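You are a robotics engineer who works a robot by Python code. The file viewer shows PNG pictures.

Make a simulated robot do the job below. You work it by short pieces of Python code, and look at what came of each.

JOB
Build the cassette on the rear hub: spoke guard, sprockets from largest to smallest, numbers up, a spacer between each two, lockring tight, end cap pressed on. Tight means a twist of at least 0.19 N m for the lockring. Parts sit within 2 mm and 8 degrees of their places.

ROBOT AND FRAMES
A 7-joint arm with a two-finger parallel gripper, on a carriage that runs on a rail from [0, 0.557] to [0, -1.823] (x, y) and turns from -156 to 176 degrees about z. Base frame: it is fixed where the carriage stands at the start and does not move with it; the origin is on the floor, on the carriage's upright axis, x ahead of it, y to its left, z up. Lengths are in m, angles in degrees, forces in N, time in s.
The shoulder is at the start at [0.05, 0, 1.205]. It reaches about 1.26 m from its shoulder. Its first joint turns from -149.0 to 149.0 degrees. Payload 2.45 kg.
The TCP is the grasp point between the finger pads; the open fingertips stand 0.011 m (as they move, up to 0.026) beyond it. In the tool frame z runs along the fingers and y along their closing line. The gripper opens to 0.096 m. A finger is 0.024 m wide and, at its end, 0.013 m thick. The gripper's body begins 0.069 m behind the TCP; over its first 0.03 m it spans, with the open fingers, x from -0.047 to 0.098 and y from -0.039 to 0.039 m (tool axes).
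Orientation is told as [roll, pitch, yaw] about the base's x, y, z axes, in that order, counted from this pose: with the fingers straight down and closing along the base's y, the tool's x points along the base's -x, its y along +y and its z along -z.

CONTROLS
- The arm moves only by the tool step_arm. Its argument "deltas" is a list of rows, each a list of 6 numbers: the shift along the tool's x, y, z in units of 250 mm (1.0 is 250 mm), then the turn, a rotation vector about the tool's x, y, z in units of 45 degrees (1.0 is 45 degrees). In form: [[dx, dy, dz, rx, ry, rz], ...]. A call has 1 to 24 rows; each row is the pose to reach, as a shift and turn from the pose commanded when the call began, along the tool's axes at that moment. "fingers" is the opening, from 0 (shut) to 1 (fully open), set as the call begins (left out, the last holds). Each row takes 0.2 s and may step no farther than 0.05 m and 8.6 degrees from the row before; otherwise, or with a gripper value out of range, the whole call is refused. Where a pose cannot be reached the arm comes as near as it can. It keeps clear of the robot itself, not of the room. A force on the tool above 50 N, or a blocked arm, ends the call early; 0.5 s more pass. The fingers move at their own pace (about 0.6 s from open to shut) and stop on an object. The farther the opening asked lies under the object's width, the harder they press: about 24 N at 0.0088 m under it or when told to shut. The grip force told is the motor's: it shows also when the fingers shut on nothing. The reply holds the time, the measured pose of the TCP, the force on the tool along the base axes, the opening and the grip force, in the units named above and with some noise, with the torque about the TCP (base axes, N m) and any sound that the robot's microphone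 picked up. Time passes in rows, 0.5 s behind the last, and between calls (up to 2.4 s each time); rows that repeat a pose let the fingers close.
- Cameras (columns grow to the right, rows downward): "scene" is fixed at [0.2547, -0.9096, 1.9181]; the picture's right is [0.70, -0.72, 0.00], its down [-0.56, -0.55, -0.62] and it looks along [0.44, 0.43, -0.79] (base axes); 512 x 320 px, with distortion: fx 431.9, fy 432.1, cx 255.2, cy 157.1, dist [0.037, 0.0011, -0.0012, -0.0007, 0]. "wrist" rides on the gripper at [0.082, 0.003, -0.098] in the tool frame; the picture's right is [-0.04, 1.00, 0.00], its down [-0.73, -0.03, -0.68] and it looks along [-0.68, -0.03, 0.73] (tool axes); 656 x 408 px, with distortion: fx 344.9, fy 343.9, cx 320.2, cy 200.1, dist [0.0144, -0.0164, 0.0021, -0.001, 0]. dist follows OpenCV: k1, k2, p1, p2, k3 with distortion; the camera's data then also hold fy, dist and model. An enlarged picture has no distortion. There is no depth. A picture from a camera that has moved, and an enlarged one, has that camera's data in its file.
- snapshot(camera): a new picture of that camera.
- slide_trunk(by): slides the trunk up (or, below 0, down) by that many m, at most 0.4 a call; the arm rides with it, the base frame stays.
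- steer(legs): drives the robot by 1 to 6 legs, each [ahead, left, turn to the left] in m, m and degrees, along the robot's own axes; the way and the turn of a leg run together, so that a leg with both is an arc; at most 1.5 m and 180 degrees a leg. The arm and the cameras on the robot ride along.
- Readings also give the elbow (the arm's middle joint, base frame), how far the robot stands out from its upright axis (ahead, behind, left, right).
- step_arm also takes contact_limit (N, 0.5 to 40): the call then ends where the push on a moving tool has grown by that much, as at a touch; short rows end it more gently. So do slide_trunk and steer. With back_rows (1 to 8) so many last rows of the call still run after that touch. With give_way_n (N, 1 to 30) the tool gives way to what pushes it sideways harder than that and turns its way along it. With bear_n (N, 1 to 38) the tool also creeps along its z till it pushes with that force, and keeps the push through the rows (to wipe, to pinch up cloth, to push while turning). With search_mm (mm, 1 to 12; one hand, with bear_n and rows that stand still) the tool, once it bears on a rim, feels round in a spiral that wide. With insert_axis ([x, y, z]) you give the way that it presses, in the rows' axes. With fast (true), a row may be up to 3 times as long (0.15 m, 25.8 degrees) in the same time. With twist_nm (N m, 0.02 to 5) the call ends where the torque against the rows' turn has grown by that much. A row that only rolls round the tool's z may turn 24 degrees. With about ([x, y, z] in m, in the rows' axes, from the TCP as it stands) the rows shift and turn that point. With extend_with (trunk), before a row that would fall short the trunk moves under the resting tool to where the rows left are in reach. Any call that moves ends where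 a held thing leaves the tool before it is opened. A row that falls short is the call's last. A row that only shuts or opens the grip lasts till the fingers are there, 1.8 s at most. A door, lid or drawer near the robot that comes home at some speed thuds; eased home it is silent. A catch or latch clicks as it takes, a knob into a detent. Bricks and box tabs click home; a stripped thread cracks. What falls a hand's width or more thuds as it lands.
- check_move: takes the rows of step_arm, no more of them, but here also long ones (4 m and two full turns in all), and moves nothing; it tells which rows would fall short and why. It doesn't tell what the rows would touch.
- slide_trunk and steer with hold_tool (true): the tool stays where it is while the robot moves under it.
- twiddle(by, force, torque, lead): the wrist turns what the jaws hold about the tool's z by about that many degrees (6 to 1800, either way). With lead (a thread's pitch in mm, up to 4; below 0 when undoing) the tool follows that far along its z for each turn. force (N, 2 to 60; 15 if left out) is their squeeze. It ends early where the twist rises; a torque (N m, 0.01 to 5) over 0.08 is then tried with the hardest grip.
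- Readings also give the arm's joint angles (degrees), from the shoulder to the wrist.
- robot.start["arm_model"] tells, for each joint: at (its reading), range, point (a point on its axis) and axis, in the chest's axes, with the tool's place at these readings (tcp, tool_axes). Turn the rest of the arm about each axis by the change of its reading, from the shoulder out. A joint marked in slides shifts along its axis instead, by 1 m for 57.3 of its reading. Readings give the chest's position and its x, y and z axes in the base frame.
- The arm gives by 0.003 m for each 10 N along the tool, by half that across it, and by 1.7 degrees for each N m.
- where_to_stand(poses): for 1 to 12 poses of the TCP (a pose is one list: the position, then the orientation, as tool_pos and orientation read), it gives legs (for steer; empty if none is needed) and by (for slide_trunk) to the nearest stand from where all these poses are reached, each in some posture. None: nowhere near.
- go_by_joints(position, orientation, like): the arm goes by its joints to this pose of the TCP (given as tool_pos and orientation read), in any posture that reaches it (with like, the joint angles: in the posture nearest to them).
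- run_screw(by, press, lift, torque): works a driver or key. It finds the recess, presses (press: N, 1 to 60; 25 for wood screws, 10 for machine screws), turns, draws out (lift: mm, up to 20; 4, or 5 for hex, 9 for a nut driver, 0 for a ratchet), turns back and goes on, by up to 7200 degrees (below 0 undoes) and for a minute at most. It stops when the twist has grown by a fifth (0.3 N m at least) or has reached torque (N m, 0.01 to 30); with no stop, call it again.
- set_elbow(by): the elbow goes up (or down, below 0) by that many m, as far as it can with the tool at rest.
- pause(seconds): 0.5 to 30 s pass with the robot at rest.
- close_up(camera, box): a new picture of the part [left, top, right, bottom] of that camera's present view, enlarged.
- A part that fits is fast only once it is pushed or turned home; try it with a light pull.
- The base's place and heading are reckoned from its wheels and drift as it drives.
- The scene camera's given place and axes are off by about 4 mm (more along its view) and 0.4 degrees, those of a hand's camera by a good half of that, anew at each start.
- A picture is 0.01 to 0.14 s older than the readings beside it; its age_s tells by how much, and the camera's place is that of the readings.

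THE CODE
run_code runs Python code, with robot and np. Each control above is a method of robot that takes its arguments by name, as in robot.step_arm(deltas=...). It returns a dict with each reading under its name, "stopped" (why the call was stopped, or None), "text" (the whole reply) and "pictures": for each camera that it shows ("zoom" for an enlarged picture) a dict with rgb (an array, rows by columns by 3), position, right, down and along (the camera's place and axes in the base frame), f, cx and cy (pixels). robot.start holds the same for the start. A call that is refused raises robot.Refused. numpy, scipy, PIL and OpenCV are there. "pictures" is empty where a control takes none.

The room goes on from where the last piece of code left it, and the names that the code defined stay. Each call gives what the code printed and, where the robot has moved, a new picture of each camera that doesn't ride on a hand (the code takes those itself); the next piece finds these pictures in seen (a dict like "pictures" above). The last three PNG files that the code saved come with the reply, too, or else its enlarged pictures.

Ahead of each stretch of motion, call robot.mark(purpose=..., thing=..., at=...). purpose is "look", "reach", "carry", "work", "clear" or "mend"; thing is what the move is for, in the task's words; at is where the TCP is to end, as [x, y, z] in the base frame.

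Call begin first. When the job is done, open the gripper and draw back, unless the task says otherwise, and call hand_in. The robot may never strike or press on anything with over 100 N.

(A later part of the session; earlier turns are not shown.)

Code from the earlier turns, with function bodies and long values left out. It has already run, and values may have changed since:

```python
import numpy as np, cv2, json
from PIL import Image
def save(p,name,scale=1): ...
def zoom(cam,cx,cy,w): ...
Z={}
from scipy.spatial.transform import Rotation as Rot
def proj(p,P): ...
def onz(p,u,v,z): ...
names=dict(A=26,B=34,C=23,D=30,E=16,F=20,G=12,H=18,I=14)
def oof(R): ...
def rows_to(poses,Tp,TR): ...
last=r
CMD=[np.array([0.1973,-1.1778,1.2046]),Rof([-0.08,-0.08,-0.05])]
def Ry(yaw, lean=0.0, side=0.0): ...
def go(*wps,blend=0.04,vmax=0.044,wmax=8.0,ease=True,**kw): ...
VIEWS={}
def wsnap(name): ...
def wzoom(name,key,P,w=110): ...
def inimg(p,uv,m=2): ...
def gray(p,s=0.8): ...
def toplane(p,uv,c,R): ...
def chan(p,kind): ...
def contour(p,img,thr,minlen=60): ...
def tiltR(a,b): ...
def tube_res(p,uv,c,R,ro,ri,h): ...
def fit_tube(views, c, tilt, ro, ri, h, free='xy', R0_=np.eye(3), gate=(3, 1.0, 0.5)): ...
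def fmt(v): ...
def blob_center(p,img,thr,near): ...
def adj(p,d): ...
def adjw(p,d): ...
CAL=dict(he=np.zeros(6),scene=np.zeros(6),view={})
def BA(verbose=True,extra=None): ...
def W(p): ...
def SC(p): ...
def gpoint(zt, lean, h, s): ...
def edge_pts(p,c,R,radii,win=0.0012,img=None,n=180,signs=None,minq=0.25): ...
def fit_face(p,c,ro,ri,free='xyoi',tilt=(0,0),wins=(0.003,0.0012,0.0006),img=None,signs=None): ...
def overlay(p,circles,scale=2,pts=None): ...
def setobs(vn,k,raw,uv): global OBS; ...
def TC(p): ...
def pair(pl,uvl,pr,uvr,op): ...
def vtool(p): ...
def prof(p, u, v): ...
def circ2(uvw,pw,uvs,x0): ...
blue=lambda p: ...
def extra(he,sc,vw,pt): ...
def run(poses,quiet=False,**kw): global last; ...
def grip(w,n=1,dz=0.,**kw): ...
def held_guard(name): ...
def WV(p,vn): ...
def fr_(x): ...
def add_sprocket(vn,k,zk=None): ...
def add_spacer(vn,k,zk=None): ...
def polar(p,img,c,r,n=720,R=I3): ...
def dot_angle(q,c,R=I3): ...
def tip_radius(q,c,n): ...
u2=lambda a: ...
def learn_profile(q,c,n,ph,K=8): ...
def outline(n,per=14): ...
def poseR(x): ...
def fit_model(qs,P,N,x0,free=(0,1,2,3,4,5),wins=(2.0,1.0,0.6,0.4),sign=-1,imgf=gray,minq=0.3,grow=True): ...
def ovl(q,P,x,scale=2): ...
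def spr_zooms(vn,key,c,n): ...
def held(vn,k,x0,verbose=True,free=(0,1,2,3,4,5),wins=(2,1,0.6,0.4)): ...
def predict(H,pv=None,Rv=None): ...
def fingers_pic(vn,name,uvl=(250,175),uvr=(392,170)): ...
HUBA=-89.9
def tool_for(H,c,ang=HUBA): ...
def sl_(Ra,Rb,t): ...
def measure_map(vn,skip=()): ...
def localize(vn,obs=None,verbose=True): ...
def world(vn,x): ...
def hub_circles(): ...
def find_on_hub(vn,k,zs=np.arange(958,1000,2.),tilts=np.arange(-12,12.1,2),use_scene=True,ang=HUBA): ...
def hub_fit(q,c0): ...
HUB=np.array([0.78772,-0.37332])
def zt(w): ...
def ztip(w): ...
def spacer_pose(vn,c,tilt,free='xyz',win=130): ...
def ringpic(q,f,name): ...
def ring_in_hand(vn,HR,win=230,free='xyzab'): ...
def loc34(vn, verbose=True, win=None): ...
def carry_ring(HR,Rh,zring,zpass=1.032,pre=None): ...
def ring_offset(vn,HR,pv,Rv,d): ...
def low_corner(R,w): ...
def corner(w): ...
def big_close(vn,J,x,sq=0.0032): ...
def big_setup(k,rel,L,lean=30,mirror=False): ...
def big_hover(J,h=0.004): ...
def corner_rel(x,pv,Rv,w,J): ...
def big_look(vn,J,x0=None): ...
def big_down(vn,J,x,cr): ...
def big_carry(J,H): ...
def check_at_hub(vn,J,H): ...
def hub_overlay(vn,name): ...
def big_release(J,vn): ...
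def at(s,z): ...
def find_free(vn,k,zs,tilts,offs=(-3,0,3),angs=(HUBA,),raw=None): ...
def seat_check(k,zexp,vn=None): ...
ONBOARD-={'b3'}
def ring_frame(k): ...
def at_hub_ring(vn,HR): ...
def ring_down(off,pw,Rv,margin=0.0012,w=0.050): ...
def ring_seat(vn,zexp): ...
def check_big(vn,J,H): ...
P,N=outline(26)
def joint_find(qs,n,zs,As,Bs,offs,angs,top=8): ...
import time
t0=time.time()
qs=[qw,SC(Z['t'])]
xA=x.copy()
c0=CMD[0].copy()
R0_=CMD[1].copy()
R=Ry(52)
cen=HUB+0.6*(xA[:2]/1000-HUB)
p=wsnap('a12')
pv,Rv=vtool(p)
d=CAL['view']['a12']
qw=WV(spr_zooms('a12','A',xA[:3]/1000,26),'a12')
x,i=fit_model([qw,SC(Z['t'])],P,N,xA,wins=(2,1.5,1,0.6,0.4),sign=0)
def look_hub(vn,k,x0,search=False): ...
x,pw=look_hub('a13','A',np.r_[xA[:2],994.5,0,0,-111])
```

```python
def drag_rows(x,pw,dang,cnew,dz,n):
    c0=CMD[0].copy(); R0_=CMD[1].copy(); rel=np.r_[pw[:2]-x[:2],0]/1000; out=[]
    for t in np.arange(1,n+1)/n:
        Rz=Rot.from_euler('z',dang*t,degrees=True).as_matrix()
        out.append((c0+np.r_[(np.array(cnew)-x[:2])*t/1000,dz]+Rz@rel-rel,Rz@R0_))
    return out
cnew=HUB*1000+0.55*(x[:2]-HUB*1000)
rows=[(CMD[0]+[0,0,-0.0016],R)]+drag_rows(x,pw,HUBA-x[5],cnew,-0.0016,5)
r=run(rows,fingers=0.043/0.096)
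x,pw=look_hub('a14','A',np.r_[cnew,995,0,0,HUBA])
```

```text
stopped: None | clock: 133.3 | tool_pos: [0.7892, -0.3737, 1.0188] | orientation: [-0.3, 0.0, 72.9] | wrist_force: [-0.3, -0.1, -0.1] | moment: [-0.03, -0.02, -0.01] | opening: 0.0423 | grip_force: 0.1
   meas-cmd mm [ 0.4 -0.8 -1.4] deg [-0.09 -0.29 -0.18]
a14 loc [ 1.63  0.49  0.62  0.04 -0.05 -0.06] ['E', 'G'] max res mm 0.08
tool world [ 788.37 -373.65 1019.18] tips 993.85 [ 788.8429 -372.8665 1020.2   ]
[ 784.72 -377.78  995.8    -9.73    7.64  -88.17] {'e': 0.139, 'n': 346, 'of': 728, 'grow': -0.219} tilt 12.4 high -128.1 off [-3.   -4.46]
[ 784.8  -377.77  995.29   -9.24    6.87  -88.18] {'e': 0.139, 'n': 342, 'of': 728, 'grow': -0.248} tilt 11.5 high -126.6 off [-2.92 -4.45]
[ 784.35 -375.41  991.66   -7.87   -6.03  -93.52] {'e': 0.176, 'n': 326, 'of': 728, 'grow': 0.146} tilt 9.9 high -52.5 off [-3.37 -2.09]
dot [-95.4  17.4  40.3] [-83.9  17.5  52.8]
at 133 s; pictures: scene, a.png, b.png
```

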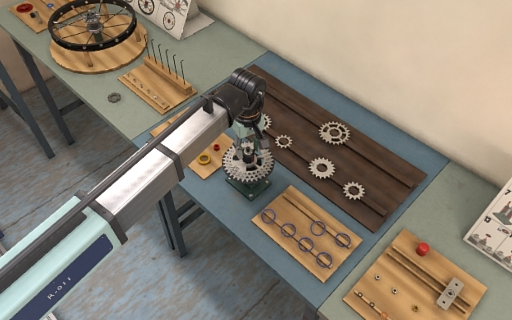

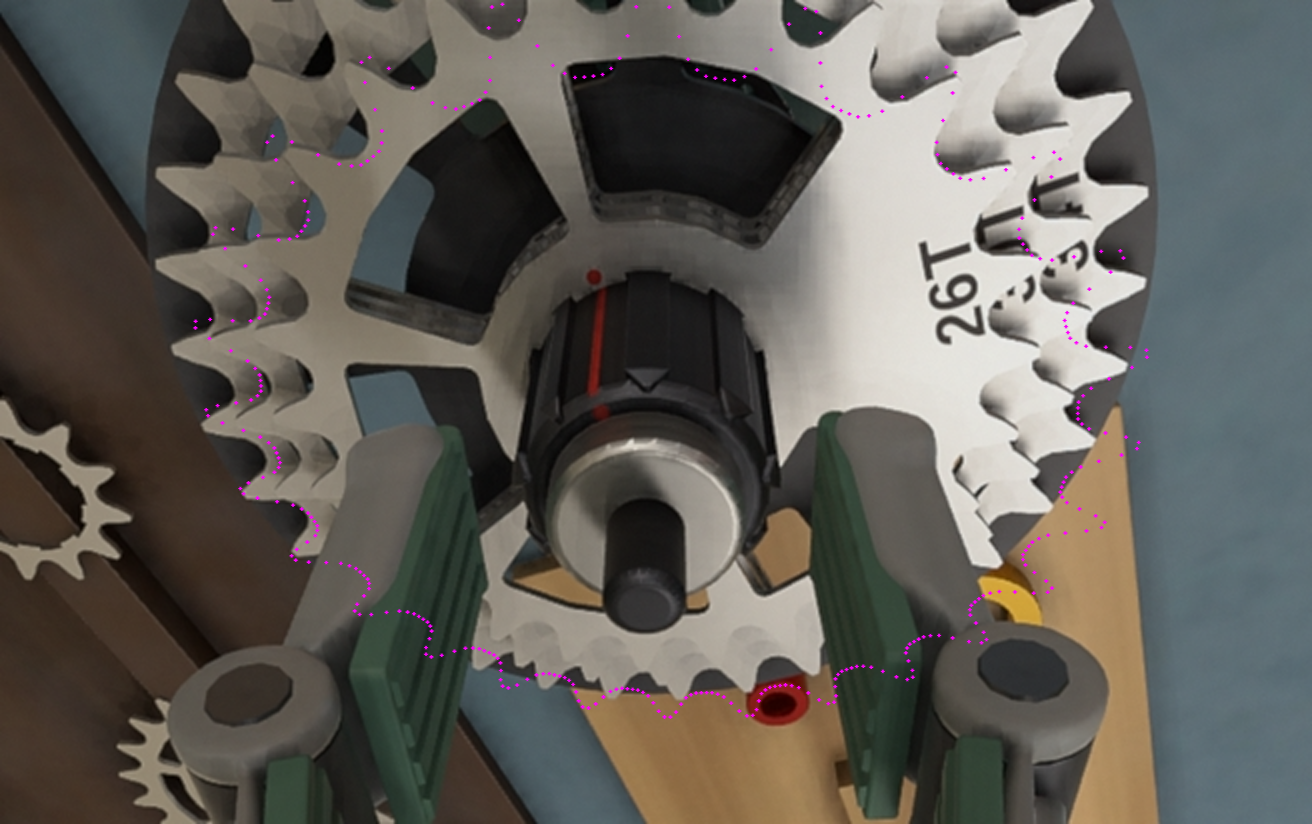

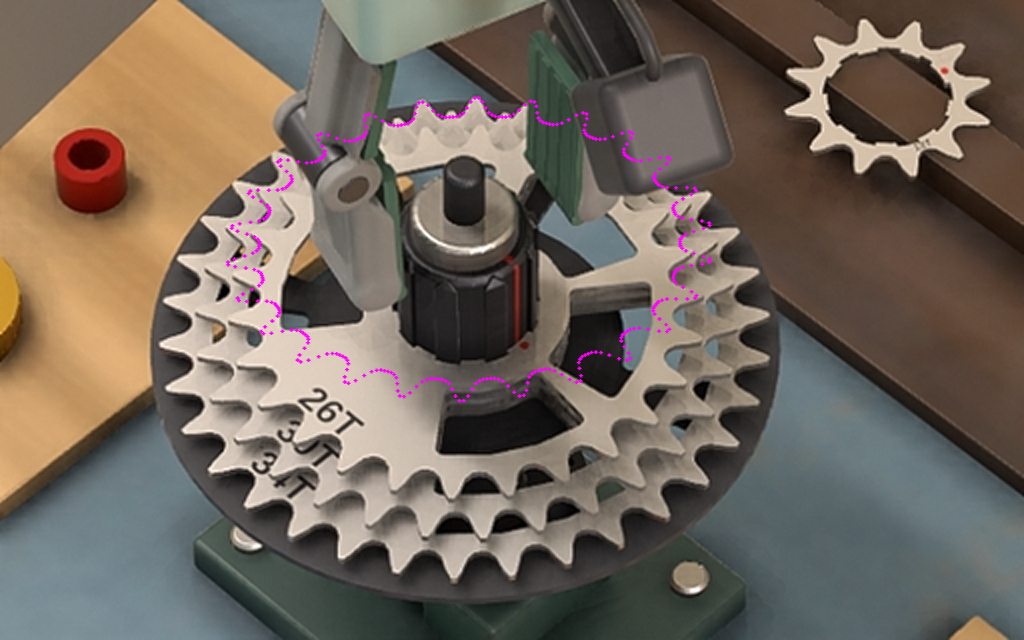

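```python
loc34('a14'); x26=seat_check('A',966.0,'a14')
z=zoom('scene',306,232,130); q=SC(z); save(z,'a.png',2)
uv=contour(q,chan(q,'blue'),2)
for k in ['f1','f2','f3','f4','b1','b2']:
    c,nz,ab=ring_frame(k); f=fit_tube([(q,uv)],c,ab,0.02087,0.01767,0.00195,free='xy',gate=(3,1.5,0.8)); print(k,(c*1000).round(1),np.round(ab,1),((f['c']-c)*1000).round(2),f['e'],f['n'])
```

```text
a14 loc34 [1.24 0.82 0.81] yaw 0.01 {'e': 0.049, 'n': 264, 'of': 476, 'grow': 0.184}
seat 26 [ 787.83 -373.28  965.93    0.03    0.07  -90.06] {'e': 0.063, 'n': 433, 'of': 728, 'grow': 0.252} dot [-85.6  17.4  47.5]
f1 [ 742.5 -697.3  871. ] [-0.1 -0.3] [0.26 0.27 0.  ] 0.18631502661791038 238
f2 [ 742.6 -635.3  871. ] [-0.1 -0.2] [0.3  0.31 0.  ] 0.15970507124979905 230
f3 [ 742.6 -573.3  871.2] [-0.2 -0.1] [0.27 0.31 0.  ] 0.15316441792780078 223
f4 [ 735.  -503.9  870.7] [ -0.5 -29. ] [0.07 0.21 0.  ] 0.07850914466262654 223
b1 [ 822.5 -697.3  871.2] [-0.2 -0.1] [0.36 0.17 0.  ] 0.17984460810165082 227
b2 [ 804.7 -626.3  867.4] [ -0.2 -18.3] [-0.02  0.25  0.  ] 0.15742419304238392 232
at 133 s; pictures: a.png
```

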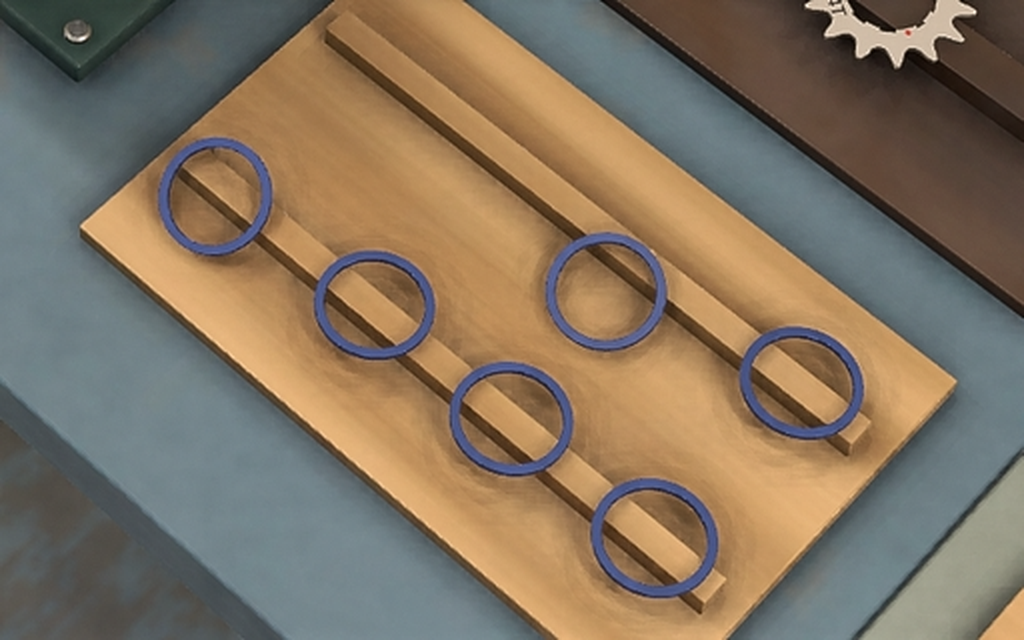

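```python
ZTOP=0.96593
c,nz,ab=ring_frame('f4'); sdir=np.cross([0,1,0],nz); sdir/=np.linalg.norm(sdir); print(c,nz,sdir)
def lean_grip(nz,phi,lean=0.):
    sdir=np.cross([0,1,0],nz); sdir/=np.linalg.norm(sdir); yd=np.cross(nz,sdir)
    yt=np.cos(np.radians(phi))*yd+np.sin(np.radians(phi))*sdir
    xt=np.cross([0,0,1],yt); xt/=np.linalg.norm(xt); zt_=np.cross(xt,yt)
    return np.c_[xt,yt,zt_]@Rot.from_euler('y',lean,degrees=True).as_matrix()
def finger_pts(p,R,w):
    g=np.array([[x,s*(w/2+y),ztip(w)-z] for s in(-1,1) for x in np.linspace(-0.012,0.012,13) for y in np.linspace(0,0.013,5) for z in (0,0.003,0.008)])
    return p+g@R.T
def boxdist(P,lo,hi):
    d=np.maximum(np.array(lo)-P,P-np.array(hi)); return np.where((d>0).any(1),np.linalg.norm(np.maximum(d,0),axis=1),d.max(1))
print('rail end',onz(q,343/2,10/2,0.8686),onz(q,326/2,26/2,0.8686),onz(q,172/2,165/2,0.8686),onz(q,703/2,593/2,0.8686),onz(q,724/2,577/2,0.8686))
for phi in (18,22,26):
  for ox in (0.003,0.0045,0.006):
    Rg=lean_grip(nz,phi); G=np.array([-ox,0,ztip(0.04)-0.004]); cm=c-nz*0.0011; tp=cm-Rg@G
    out=[]
    for w in (0.049,0.039):
        F=finger_pts(tp,Rg,w); out+=[boxdist(F,[0.7365,-0.8,0.85],[0.7485,-0.487,0.8686]).min()*1000,(F[:,2].min()-0.8582)*1000]
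    print(phi,ox,np.round(out,1),oof(Rg).round(1))
```

```text
[ 0.735  -0.5039  0.8707] [-0.4854  0.0077  0.8743] [ 0.8743 -0.      0.4854]
rail end [ 0.8272 -0.483   0.8686] [ 0.8175 -0.4833  0.8686] [ 0.7347 -0.4839  0.8686] [ 0.7391 -0.7209  0.8686] [ 0.7484 -0.7224  0.8686]
18 0.003 [-1.1  3.5 -2.5  2.8] [  8.3   0.  -16.1]
18 0.0045 [ 0.3  3.5 -1.1  2.8] [  8.3   0.  -16.1]
18 0.006 [1.8 3.5 0.3 2.8] [  8.3   0.  -16.1]
22 0.003 [ 0.4  2.3 -1.3  1.8] [ 10.1   0.  -19.6]
22 0.0045 [1.8 2.3 0.1 1.8] [ 10.1   0.  -19.6]
22 0.006 [3.2 2.3 0.5 1.8] [ 10.1   0.  -19.6]
26 0.003 [ 1.9  1.1 -0.1  0.8] [ 11.9  -0.  -23.3]
26 0.0045 [3.3 1.1 1.1 0.8] [ 11.9  -0.  -23.3]
26 0.006 [4.7 1.1 1.1 0.8] [ 11.9  -0.  -23.3]
at 133 s; pictures: none, as the robot has not moved
```

```python
Rg=lean_grip(nz,24); G=np.array([-0.0052,0,ztip(0.04)-0.004-0.0011]); tp=c-Rg@G; hv=tp-Rg[:,2]*0.011
c0=CMD[0].copy(); R0_=CMD[1].copy()
wps=[(np.r_[c0[:2],1.062],sl_(R0_,Rg,0.12)),(np.r_[hv[:2]+[0.004,0.004],1.03],sl_(R0_,Rg,0.68)),(hv-Rg[:,2]*0.03,Rg),(hv,Rg)]
print(robot.check_move(deltas=rows_to(wps,*CMD))['text'])
robot.mark(purpose='reach',thing='spacer',at=tp.tolist())
r=go(*wps,blend=[0.012,0.05,0.02],fingers=0.049/0.096)
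def ring_look(vn,c,ab,free='xyzab',win=190):
    p=wsnap(vn); pv,Rv=vtool(p); f,q,uv=spacer_pose(vn,c,ab,'xy',win); f,q,uv=spacer_pose(vn,f['c'],ab,free,win); t=Rv.T@(f['c']-pv)
    print(vn,fmt(f),'tool',(t*1000).round(2),'view-cmd',((pv-CMD[0])*1000).round(2)); ringpic(q,f,'a.png'); return f,t,pv,Rv
f,t,pv,Rv=ring_look('s3a',c,ab); print('want',G*1000); save(VIEWS['s3a'],'b.png',2)
```

```text
every row is in reach
stopped: None | clock: 136.7 | tool_pos: [0.7267, -0.5073, 0.8995] | orientation: [10.9, 0.1, -21.8] | wrist_force: [-0.3, 0.8, 0.1] | moment: [0.0, 0.01, -0.01] | opening: 0.0482 | grip_force: 0.1
   meas-cmd mm [-1.3  0.3 -2.1] deg [-0.08  0.14 -0.35]
s3a x=734.31 y=-504.33 z=869.89 a=-10.41 b=-40.79 o=20.87 i=17.67 h=1.95 e=0.04 n=1268 tool [-6.04  1.42 30.25] view-cmd [-1.9  -1.08 -2.3 ]
want [-5.2    0.    20.517]
at 137 s; pictures: scene, a.png, b.png
```

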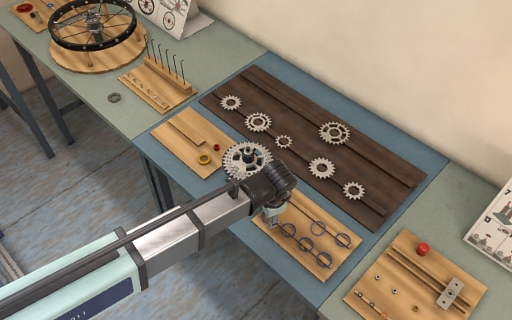

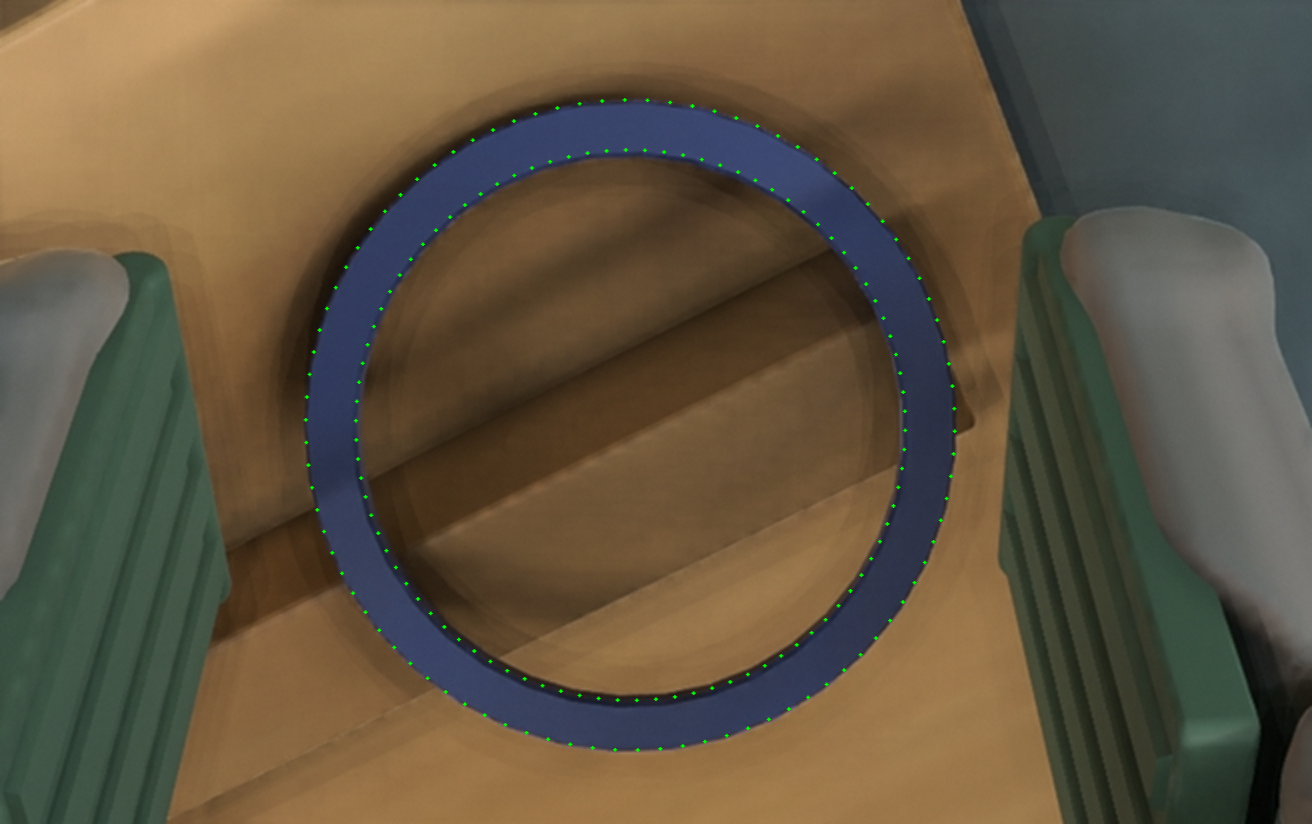

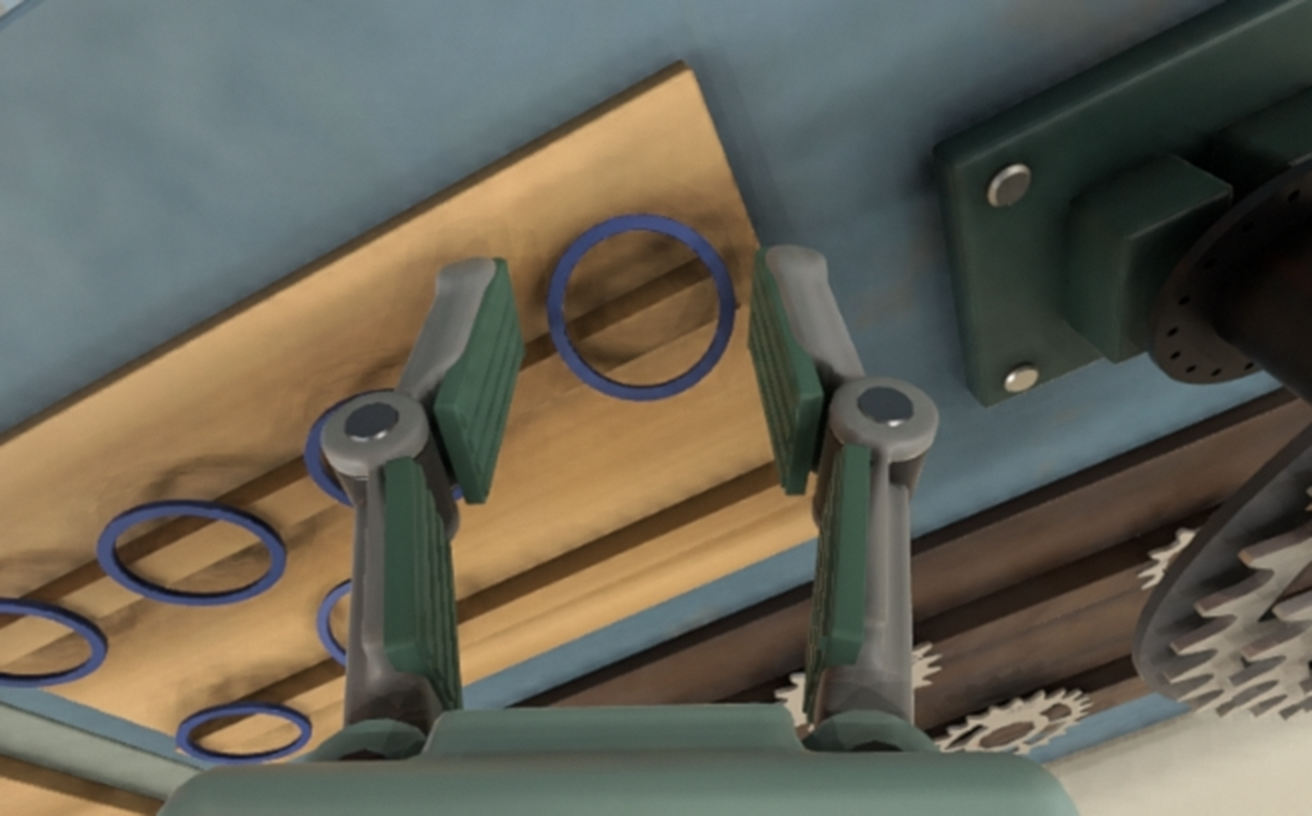

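```python
f,q,uv=spacer_pose('s3a',f['c'],ab,'xyz',190); t=Rv.T@(f['c']-pv); print(fmt(f),t*1000)
dlt=(t-G)*[0.4,0.75,1.0]; c0=CMD[0].copy()
r=go((c0+Rg@(dlt*[1,1,0.4]),Rg),(c0+Rg@dlt,Rg),blend=0.002,vmax=0.004,ease=False,contact_limit=3,fingers=0.049/0.096)
f,t,pv,Rv=ring_look('s3b',f['c'],ab,'xyz',230)
if t[2]<0.0218 and abs(t[1])<0.002:
    r=grip(0.0355)
    f,t,pv,Rv=ring_look('s3c',f['c'],ab,'xyz',230); HR=(t,Rv.T@nz)
    f2,_,_=spacer_pose('s3c',f['c'],ab,'xyzab',230); print(fmt(f2))
```

```text
x=734.78 y=-504.80 z=870.35 a=-0.46 b=-29.04 o=20.87 i=17.67 h=1.95 e=0.08 n=1268 [-6.6559  1.2481 29.7474]
stopped: None | clock: 137.8 | tool_pos: [0.7292, -0.5056, 0.892] | orientation: [10.9, 0.0, -21.9] | wrist_force: [-0.6, 0.4, 0.8] | moment: [-0.01, -0.02, 0.02] | opening: 0.0482 | grip_force: 0.1
   meas-cmd mm [-0.3 -0.3 -0.8] deg [-0.12  0.05 -0.45]
s3b x=734.22 y=-503.53 z=870.54 a=-0.46 b=-29.04 o=20.87 i=17.67 h=1.95 e=0.08 n=1095 tool [-5.38 -0.04 21.45] view-cmd [-1.79  0.05 -1.15]
stopped: None | clock: 138.7 | tool_pos: [0.7292, -0.5055, 0.892] | orientation: [10.9, 0.0, -21.9] | wrist_force: [-0.1, -0.1, 0.1] | moment: [0.06, -0.01, 0.04] | opening: 0.0418 | grip_force: 13.9
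   meas-cmd mm [-0.3 -0.2 -0.8] deg [-0.12  0.05 -0.45]
   TEXT ['mean force: [0.12, 0.17, 0.07]']
s3c x=734.10 y=-503.58 z=870.49 a=-0.46 b=-29.04 o=20.87 i=17.67 h=1.95 e=0.08 n=1096 tool [-5.29 -0.14 21.49] view-cmd [-1.79  0.05 -1.14]
x=733.92 y=-503.63 z=870.87 a=1.24 b=-28.02 o=20.87 i=17.67 h=1.95 e=0.08 n=1096
at 139 s; pictures: scene, a.png
```

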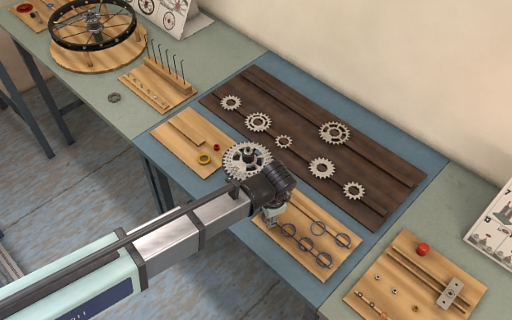

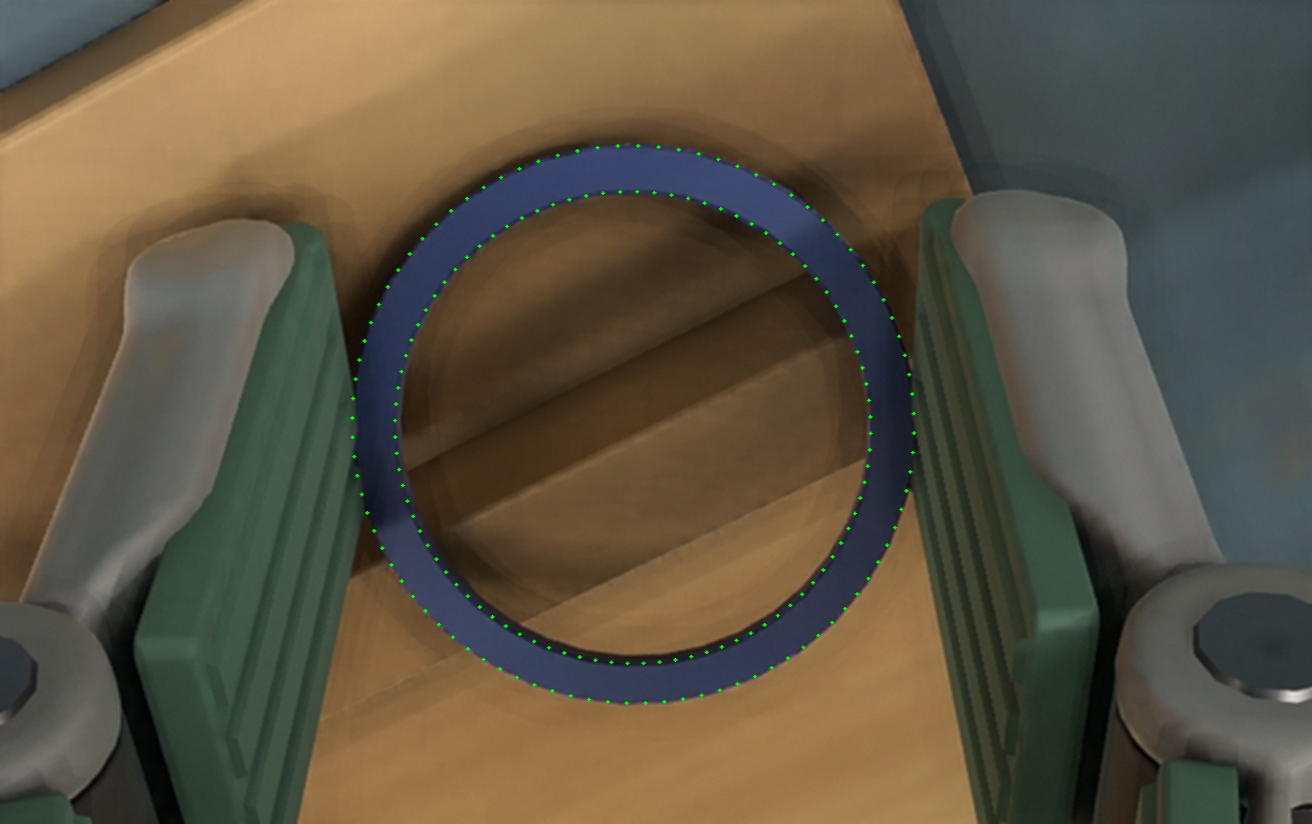

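```python
def level_R(HR,R):
    n_=R@HR[1]; ax=np.cross(n_,[0,0,1]); return Rot.from_rotvec(ax/max(np.linalg.norm(ax),1e-12)*np.arccos(np.clip(n_[2],-1,1))).as_matrix()@R
Rh=level_R(HR,Ry(55,27)); print(oof(Rh))
ONBOARD.discard('f4')
r=carry_ring(HR,Rh,1.0025)
def at_hub_ring(vn,HR,free='xyz'):
    f,q,H2,pv,Rv=ring_in_hand(vn,HR,free=free); ringpic(q,f,'a.png')
    d,i=loc34(vn)
    c=f['c']*1000+d[:3]; print('ring world',c.round(2),'offset',(c[:2]-HUB*1000).round(2))
    c2=(pv+Rv@HR[0])*1000+d[:3]; print('pred',c2.round(2),(c2[:2]-HUB*1000).round(2))
    return c,c2,pv+d[:3]/1000,Rv
if not r['stopped']:
    c,c2,pw,Rv=at_hub_ring('s3d',HR)
    hub_overlay('s3d','b.png')
    Z['t']=zoom('scene',250,152,60); qs_=SC(Z['t']); uv=contour(qs_,chan(qs_,'blue'),6); fs=fit_tube([(qs_,uv)],c/1000,(0,0),0.02087,0.01767,0.00195,free='xy',gate=(2,1,0.5)); print('scene',fmt(fs)); ringpic(qs_,fs,'c.png')
```

```text
[-0.3099 26.9485 54.8594]
stopped: None | clock: 142.0 | tool_pos: [0.7905, -0.3702, 1.0231] | orientation: [-0.6, 26.9, 54.4] | wrist_force: [0.6, 0.2, -0.8] | moment: [-0.02, 0.02, 0.0] | opening: 0.0418 | grip_force: 14.2
   meas-cmd mm [ 0.1 -1.1 -1. ] deg [-0.11 -0.24 -0.33]
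s3d ring x=786.02 y=-374.35 z=1002.01 a=-0.15 b=-0.20 o=20.87 i=17.67 h=1.95 e=0.16 n=1069 tool [-4.77 -0.09 20.69]
s3d loc34 [1.56 0.13 0.24] yaw 0.07 {'e': 0.058, 'n': 374, 'of': 476, 'grow': 0.227}
ring world [ 787.58 -374.22 1002.24] offset [-0.14 -0.9 ]
pred [ 787.69 -374.17 1001.3 ] [-0.03 -0.85]
scene x=787.11 y=-374.79 z=1002.24 a=0.00 b=0.00 o=20.87 i=17.67 h=1.95 e=0.19 n=301
at 142 s; pictures: scene, a.png, b.png, c.png
```

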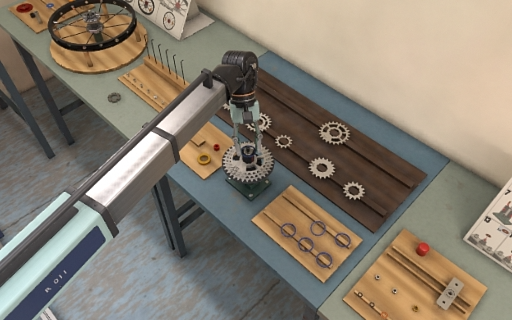

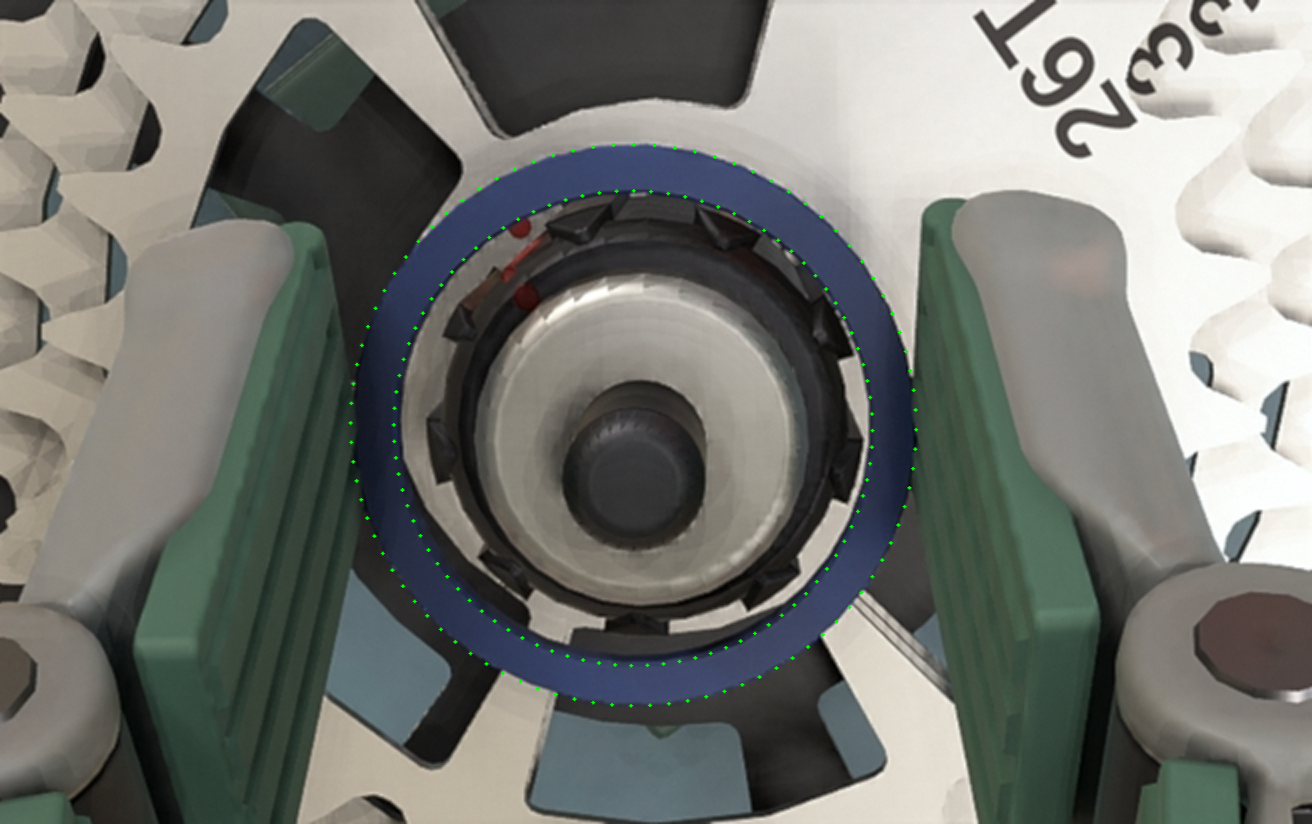

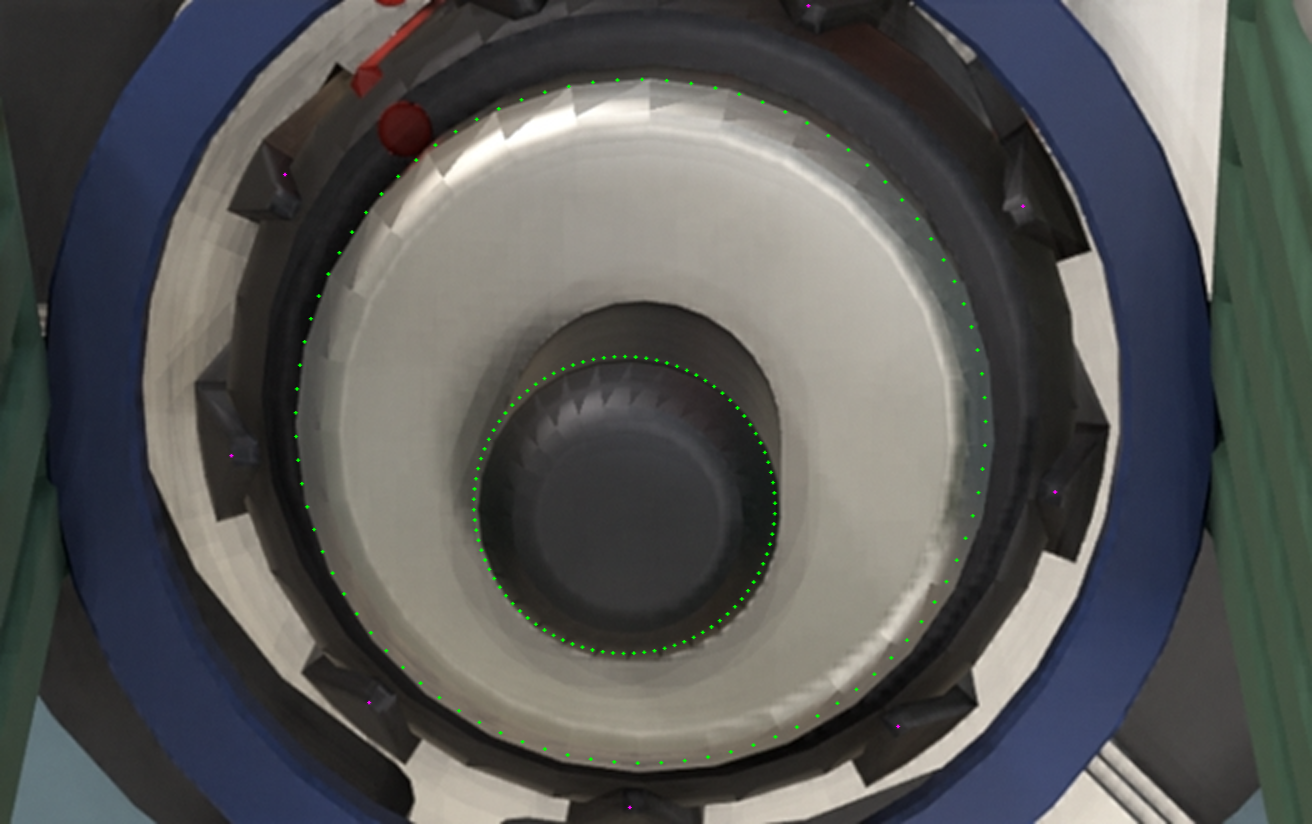

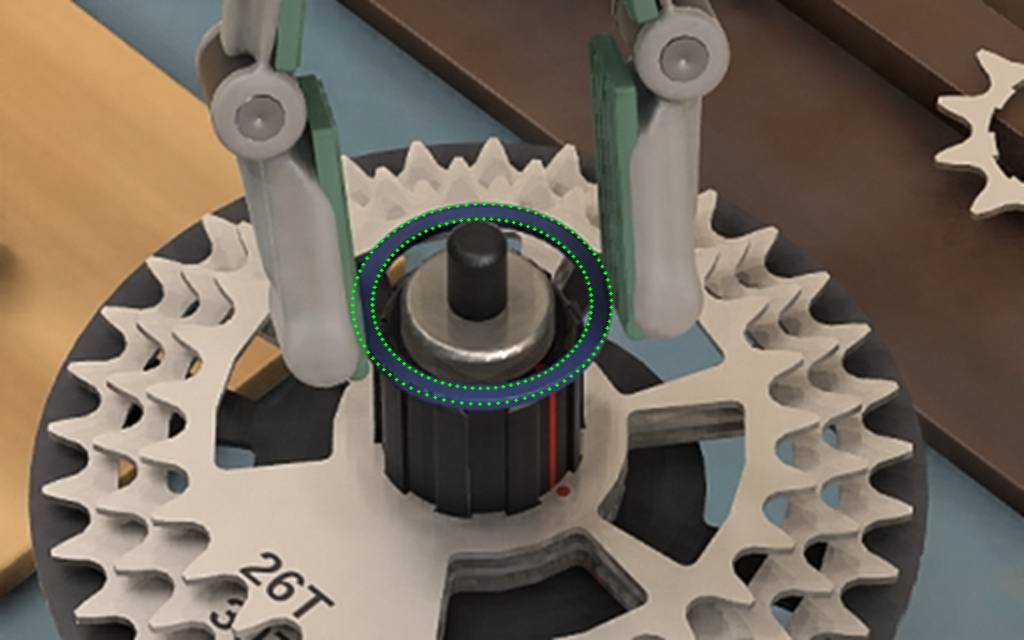

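```python
r=ring_down([-0.1,-0.7],pw,Rv)
if not r['stopped']:
    robot.mark(purpose='clear',thing='spacer',at=(CMD[0]+[0,0,0.07]).tolist())
    r=grip(0.051); f=ring_seat('s3e',ZTOP+0.0024)
else:
    c,c2,pw,Rv=at_hub_ring('s3e',HR)
```

```text
stopped: None | clock: 144.0 | tool_pos: [0.7907, -0.3689, 0.9952] | orientation: [-0.7, 26.7, 54.4] | wrist_force: [3.2, 0.3, 0.4] | moment: [0.07, -0.07, 0.01] | opening: 0.0418 | grip_force: 14.3
   meas-cmd mm [ 0.2 -0.5 -1.2] deg [ 0.   -0.43 -0.28]
stopped: None | clock: 144.6 | tool_pos: [0.7906, -0.3691, 0.995] | orientation: [-0.6, 27.3, 54.5] | wrist_force: [-0.1, -0.1, -0.5] | moment: [-0.01, 0.0, 0.01] | opening: 0.0513 | grip_force: 0.0
   meas-cmd mm [ 0.1 -0.7 -1.4] deg [-0.44 -0.01 -0.23]
   TEXT ['mean force: [0.95, 0.64, 0.12]']
s3e loc34 [-0.54 -0.11  0.02] yaw 0.07 {'e': 0.054, 'n': 357, 'of': 476, 'grow': 0.236}
ring seat x=787.72 y=-373.32 z=968.17 a=0.00 b=0.00 o=20.87 i=17.67 h=1.95 e=0.27 n=652
at 145 s; pictures: scene, a.png
```

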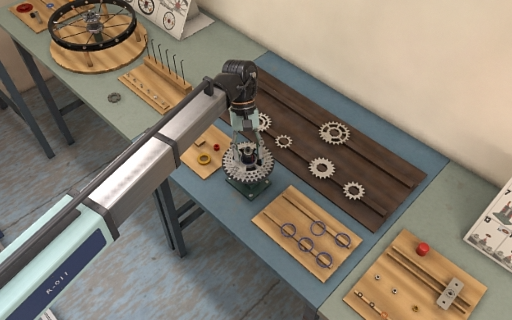

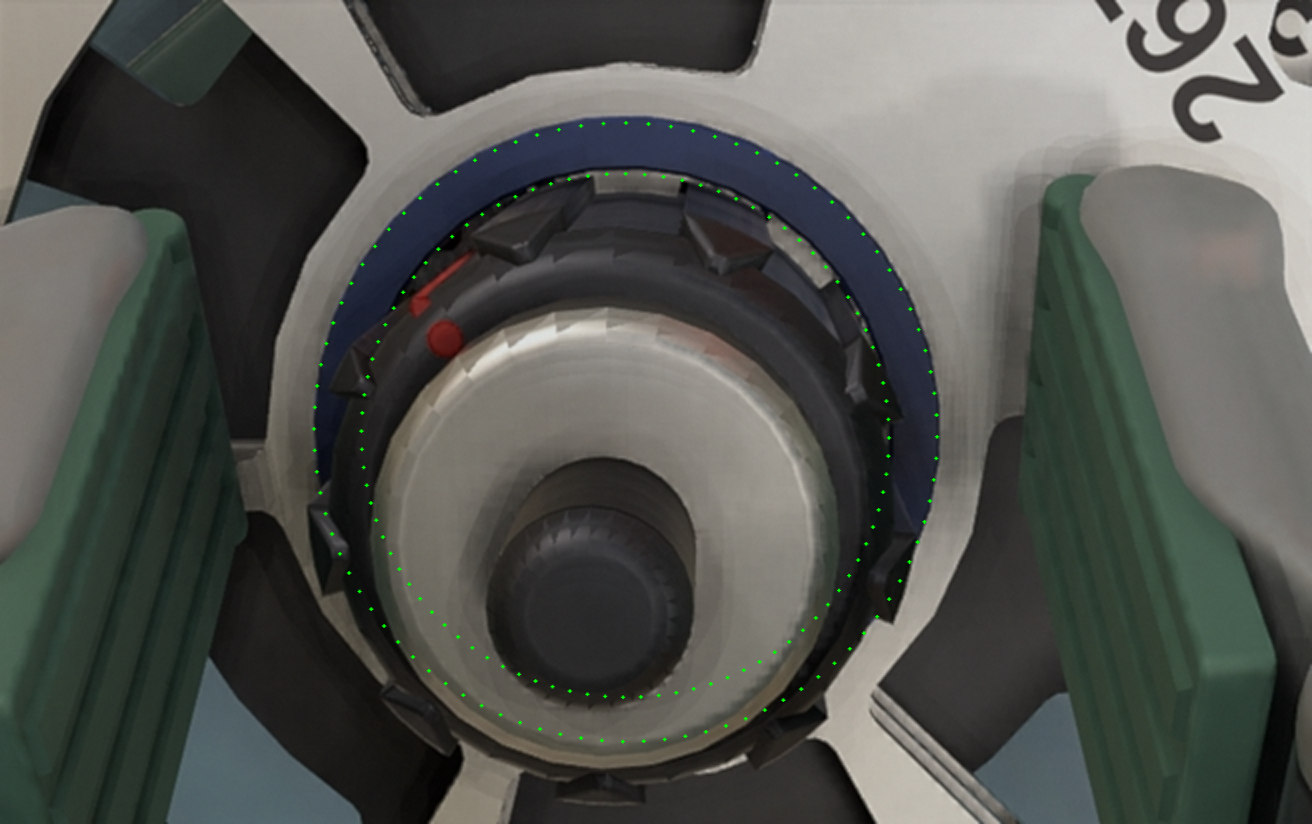

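```python
J=big_setup('C',315,-1.8,mirror=True); J['w0']=0.038
hv=big_hover(J,0.006); c0=CMD[0].copy(); R0_=CMD[1].copy(); print(J['al'],J['w'],hv,oof(J['R']))
wps=[(np.r_[c0[:2],1.066],R0_),(np.r_[0.45*c0[:2]+0.55*hv[:2],1.02],sl_(R0_,J['R'],0.65)),(hv+[0,0,0.03],J['R']),(hv,J['R'])]
t=robot.check_move(deltas=rows_to(wps+[(hv-[0,0,0.009],J['R'])],*CMD))['text']; print(t)
if t.startswith('every'):
    robot.mark(purpose='reach',thing='23T sprocket',at=(hv-[0,0,0.008]).tolist())
    r=go(*wps,blend=[0.018,0.08,0.025],fingers=0.046/0.096)
    x,cr,H=big_look('c1',J)
    q=W(VIEWS['c1']['zooms']['C']); print('dot',dot_angle(q,x[:3]/1000))
    save(VIEWS['c1'],'a.png',2)
```

```text
209.97599934725696 0.031021861671870994 [ 1.0819 -0.4564  0.9059] [  0.     30.    119.976]
every row is in reach
stopped: None | clock: 147.9 | tool_pos: [1.0809, -0.4591, 0.9046] | orientation: [0.1, 30.1, 119.8] | wrist_force: [-0.4, 0.2, -0.5] | moment: [-0.03, 0.0, -0.03] | opening: 0.0459 | grip_force: 0.0
   meas-cmd mm [-1.  -2.7 -1.3] deg [-0.13  0.03 -0.23]
c1 [1111.99 -443.61  872.52   -0.      0.09 -104.96] {'e': 0.036, 'n': 286, 'of': 322, 'grow': 0.2} corner [13.59 -0.26  5.45] want 10.16 -1.8
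dot (np.float64(-100.88060294551846), np.float64(18.06638422639829), np.float64(49.37442244056329))
at 148 s; pictures: scene, a.png
```

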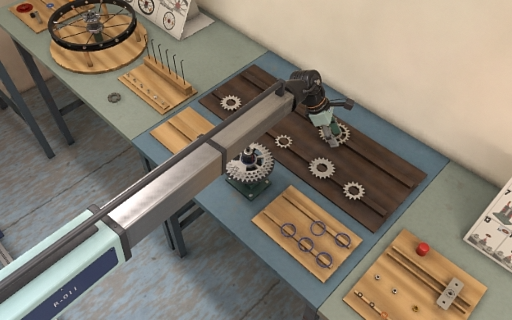

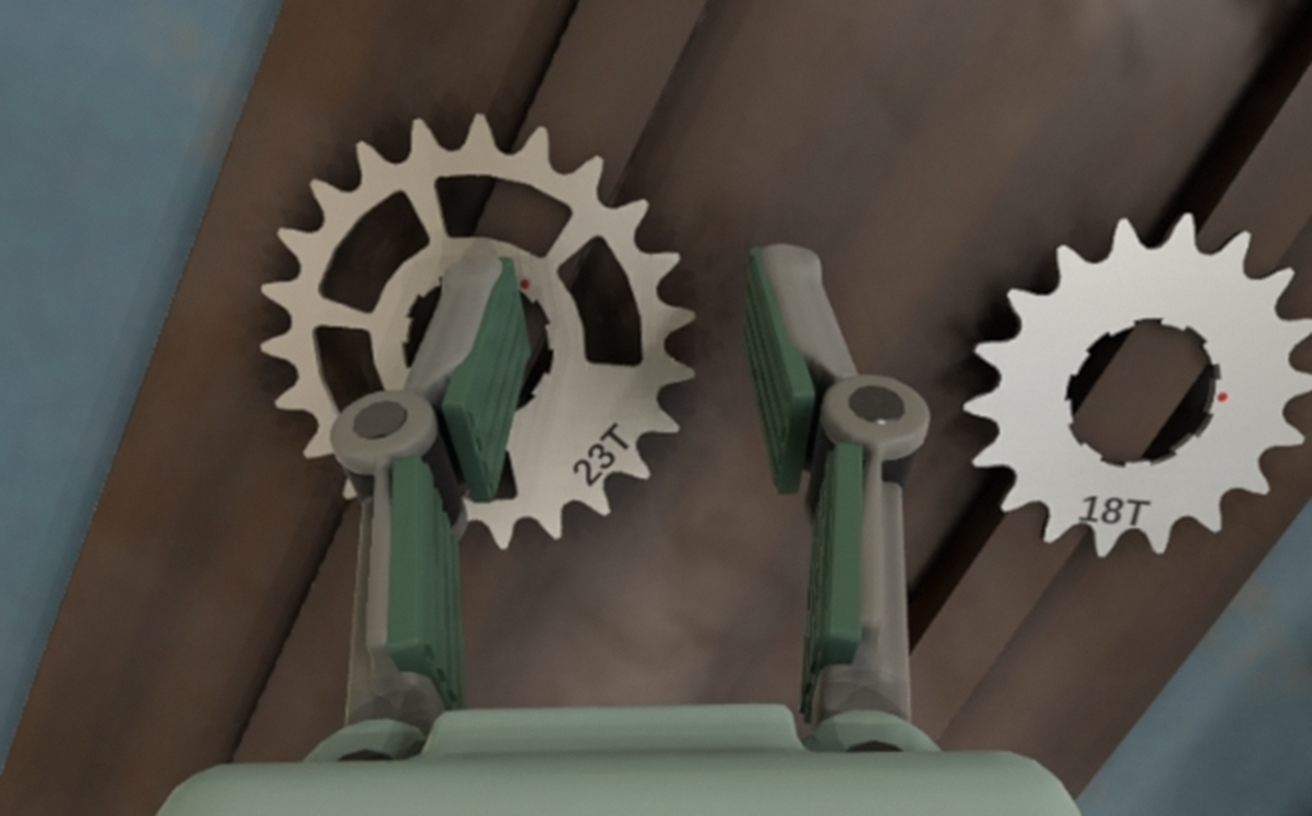

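```python
w=last['opening']; al=J['al']
sh=(u2(al)*((J['midr']-w/2)*1000-cr[0]+0.6)+J['lat']*(J['L']-0.4-cr[1]))/1000; c0=CMD[0].copy(); R=J['R']; hz=cr[2]-0.75
r=go((c0+sh+[0,0,-(hz-2.0)/1000],R),(c0+sh+[0,0,-(hz+3.5)/1000],R),blend=0.001,vmax=0.0025,ease=False,contact_limit=3,fingers=0.0385/0.096)
x,cr,H=big_look('c2',J,x); fingers_pic('c2','a.png',(262,175),(380,170))
```

```text
stopped: None | clock: 149.0 | tool_pos: [1.0823, -0.4547, 0.8967] | orientation: [0.0, 30.1, 119.7] | wrist_force: [0.8, -0.5, 1.2] | moment: [-0.07, -0.04, 0.01] | opening: 0.038 | grip_force: 0.1
   meas-cmd mm [-1.1 -1.4 -1. ] deg [-0.09 -0.05 -0.28]
c2 [1112.15 -443.27  873.28    0.03    0.01 -105.16] {'e': 0.036, 'n': 292, 'of': 322, 'grow': 0.205} corner [14.   -2.54 -1.64] want 14.11 -1.8
at 149 s; pictures: scene, a.png
```

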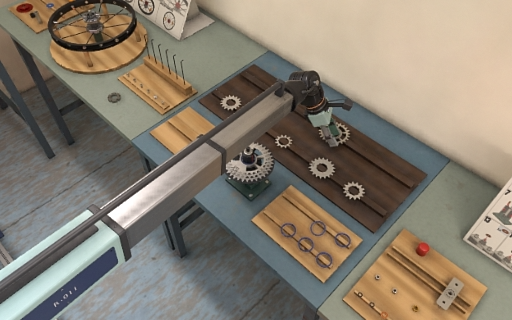

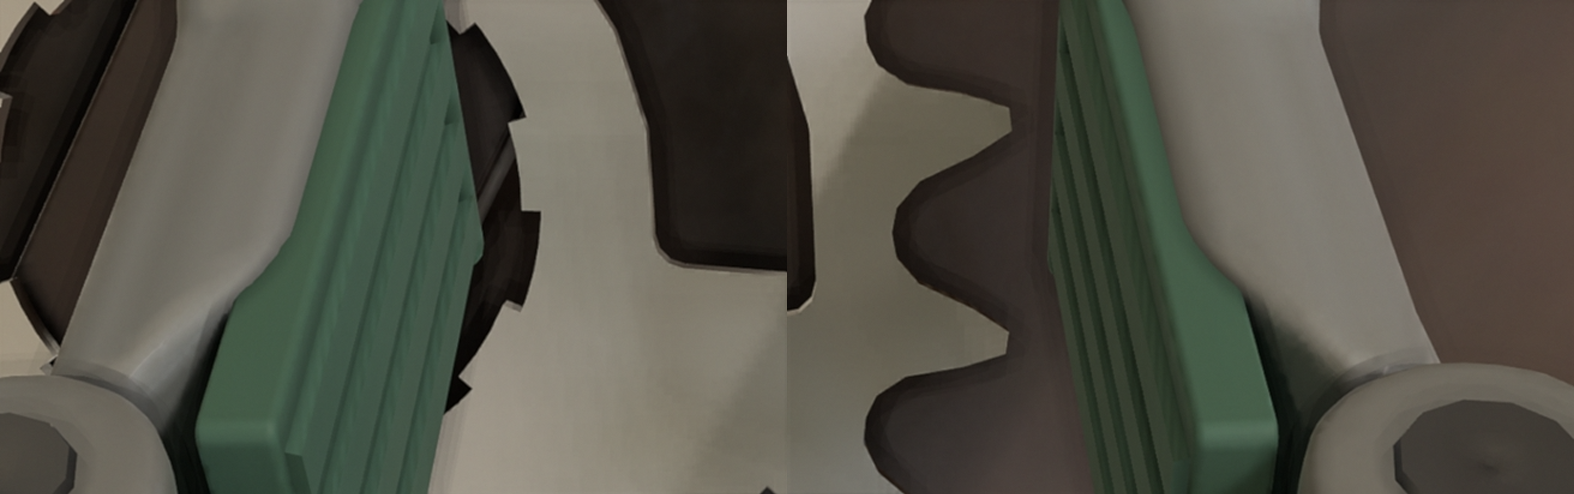

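```python
x,cr,H=big_close('c3',J,x,sq=0.0028)
if last['grip_force']>3:
    robot.mark(purpose='carry',thing='23T sprocket',at=[*HUB,1.03])
    r=go((CMD[0]+[0,0,0.009],J['R']),vmax=0.006)
    x,H,pv,Rv=held('c4','C',predict(H)); print(corner_rel(x,pv,Rv,last['opening'],J).round(2))
    save(VIEWS['c4'],'a.png',2)
```

```text
stopped: None | clock: 150.0 | tool_pos: [1.0818, -0.4545, 0.8977] | orientation: [-0.3, 30.2, 119.5] | wrist_force: [0.4, 0.3, 3.6] | moment: [0.0, -0.07, -0.01] | opening: 0.0308 | grip_force: 5.4
   meas-cmd mm [-1.5 -1.3 -0.1] deg [-0.04 -0.32 -0.33]
c3 [1113.01 -443.14  872.5     0.05   -0.16 -105.1 ] {'e': 0.036, 'n': 291, 'of': 322, 'grow': 0.17} corner [17.62 -2.57 -2.1 ] want 17.71 -1.8
stopped: None | clock: 151.0 | tool_pos: [1.0809, -0.4551, 0.9056] | orientation: [0.0, 30.1, 119.8] | wrist_force: [0.3, 0.0, -0.8] | moment: [-0.03, 0.03, 0.0] | opening: 0.0308 | grip_force: 4.6
   meas-cmd mm [-2.4 -1.9 -1.2] deg [-0.09 -0.05 -0.18]
c4 view-cmd [-2.58 -2.32 -0.66] pose [1110.96 -445.75  888.97   -0.09    0.84 -104.96] {'e': 0.023, 'n': 94, 'of': 322, 'grow': -0.363} tool [ -3.08 -31.08  18.13]
[ 15.66  -3.61 -10.72]
at 151 s; pictures: scene, a.png
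```

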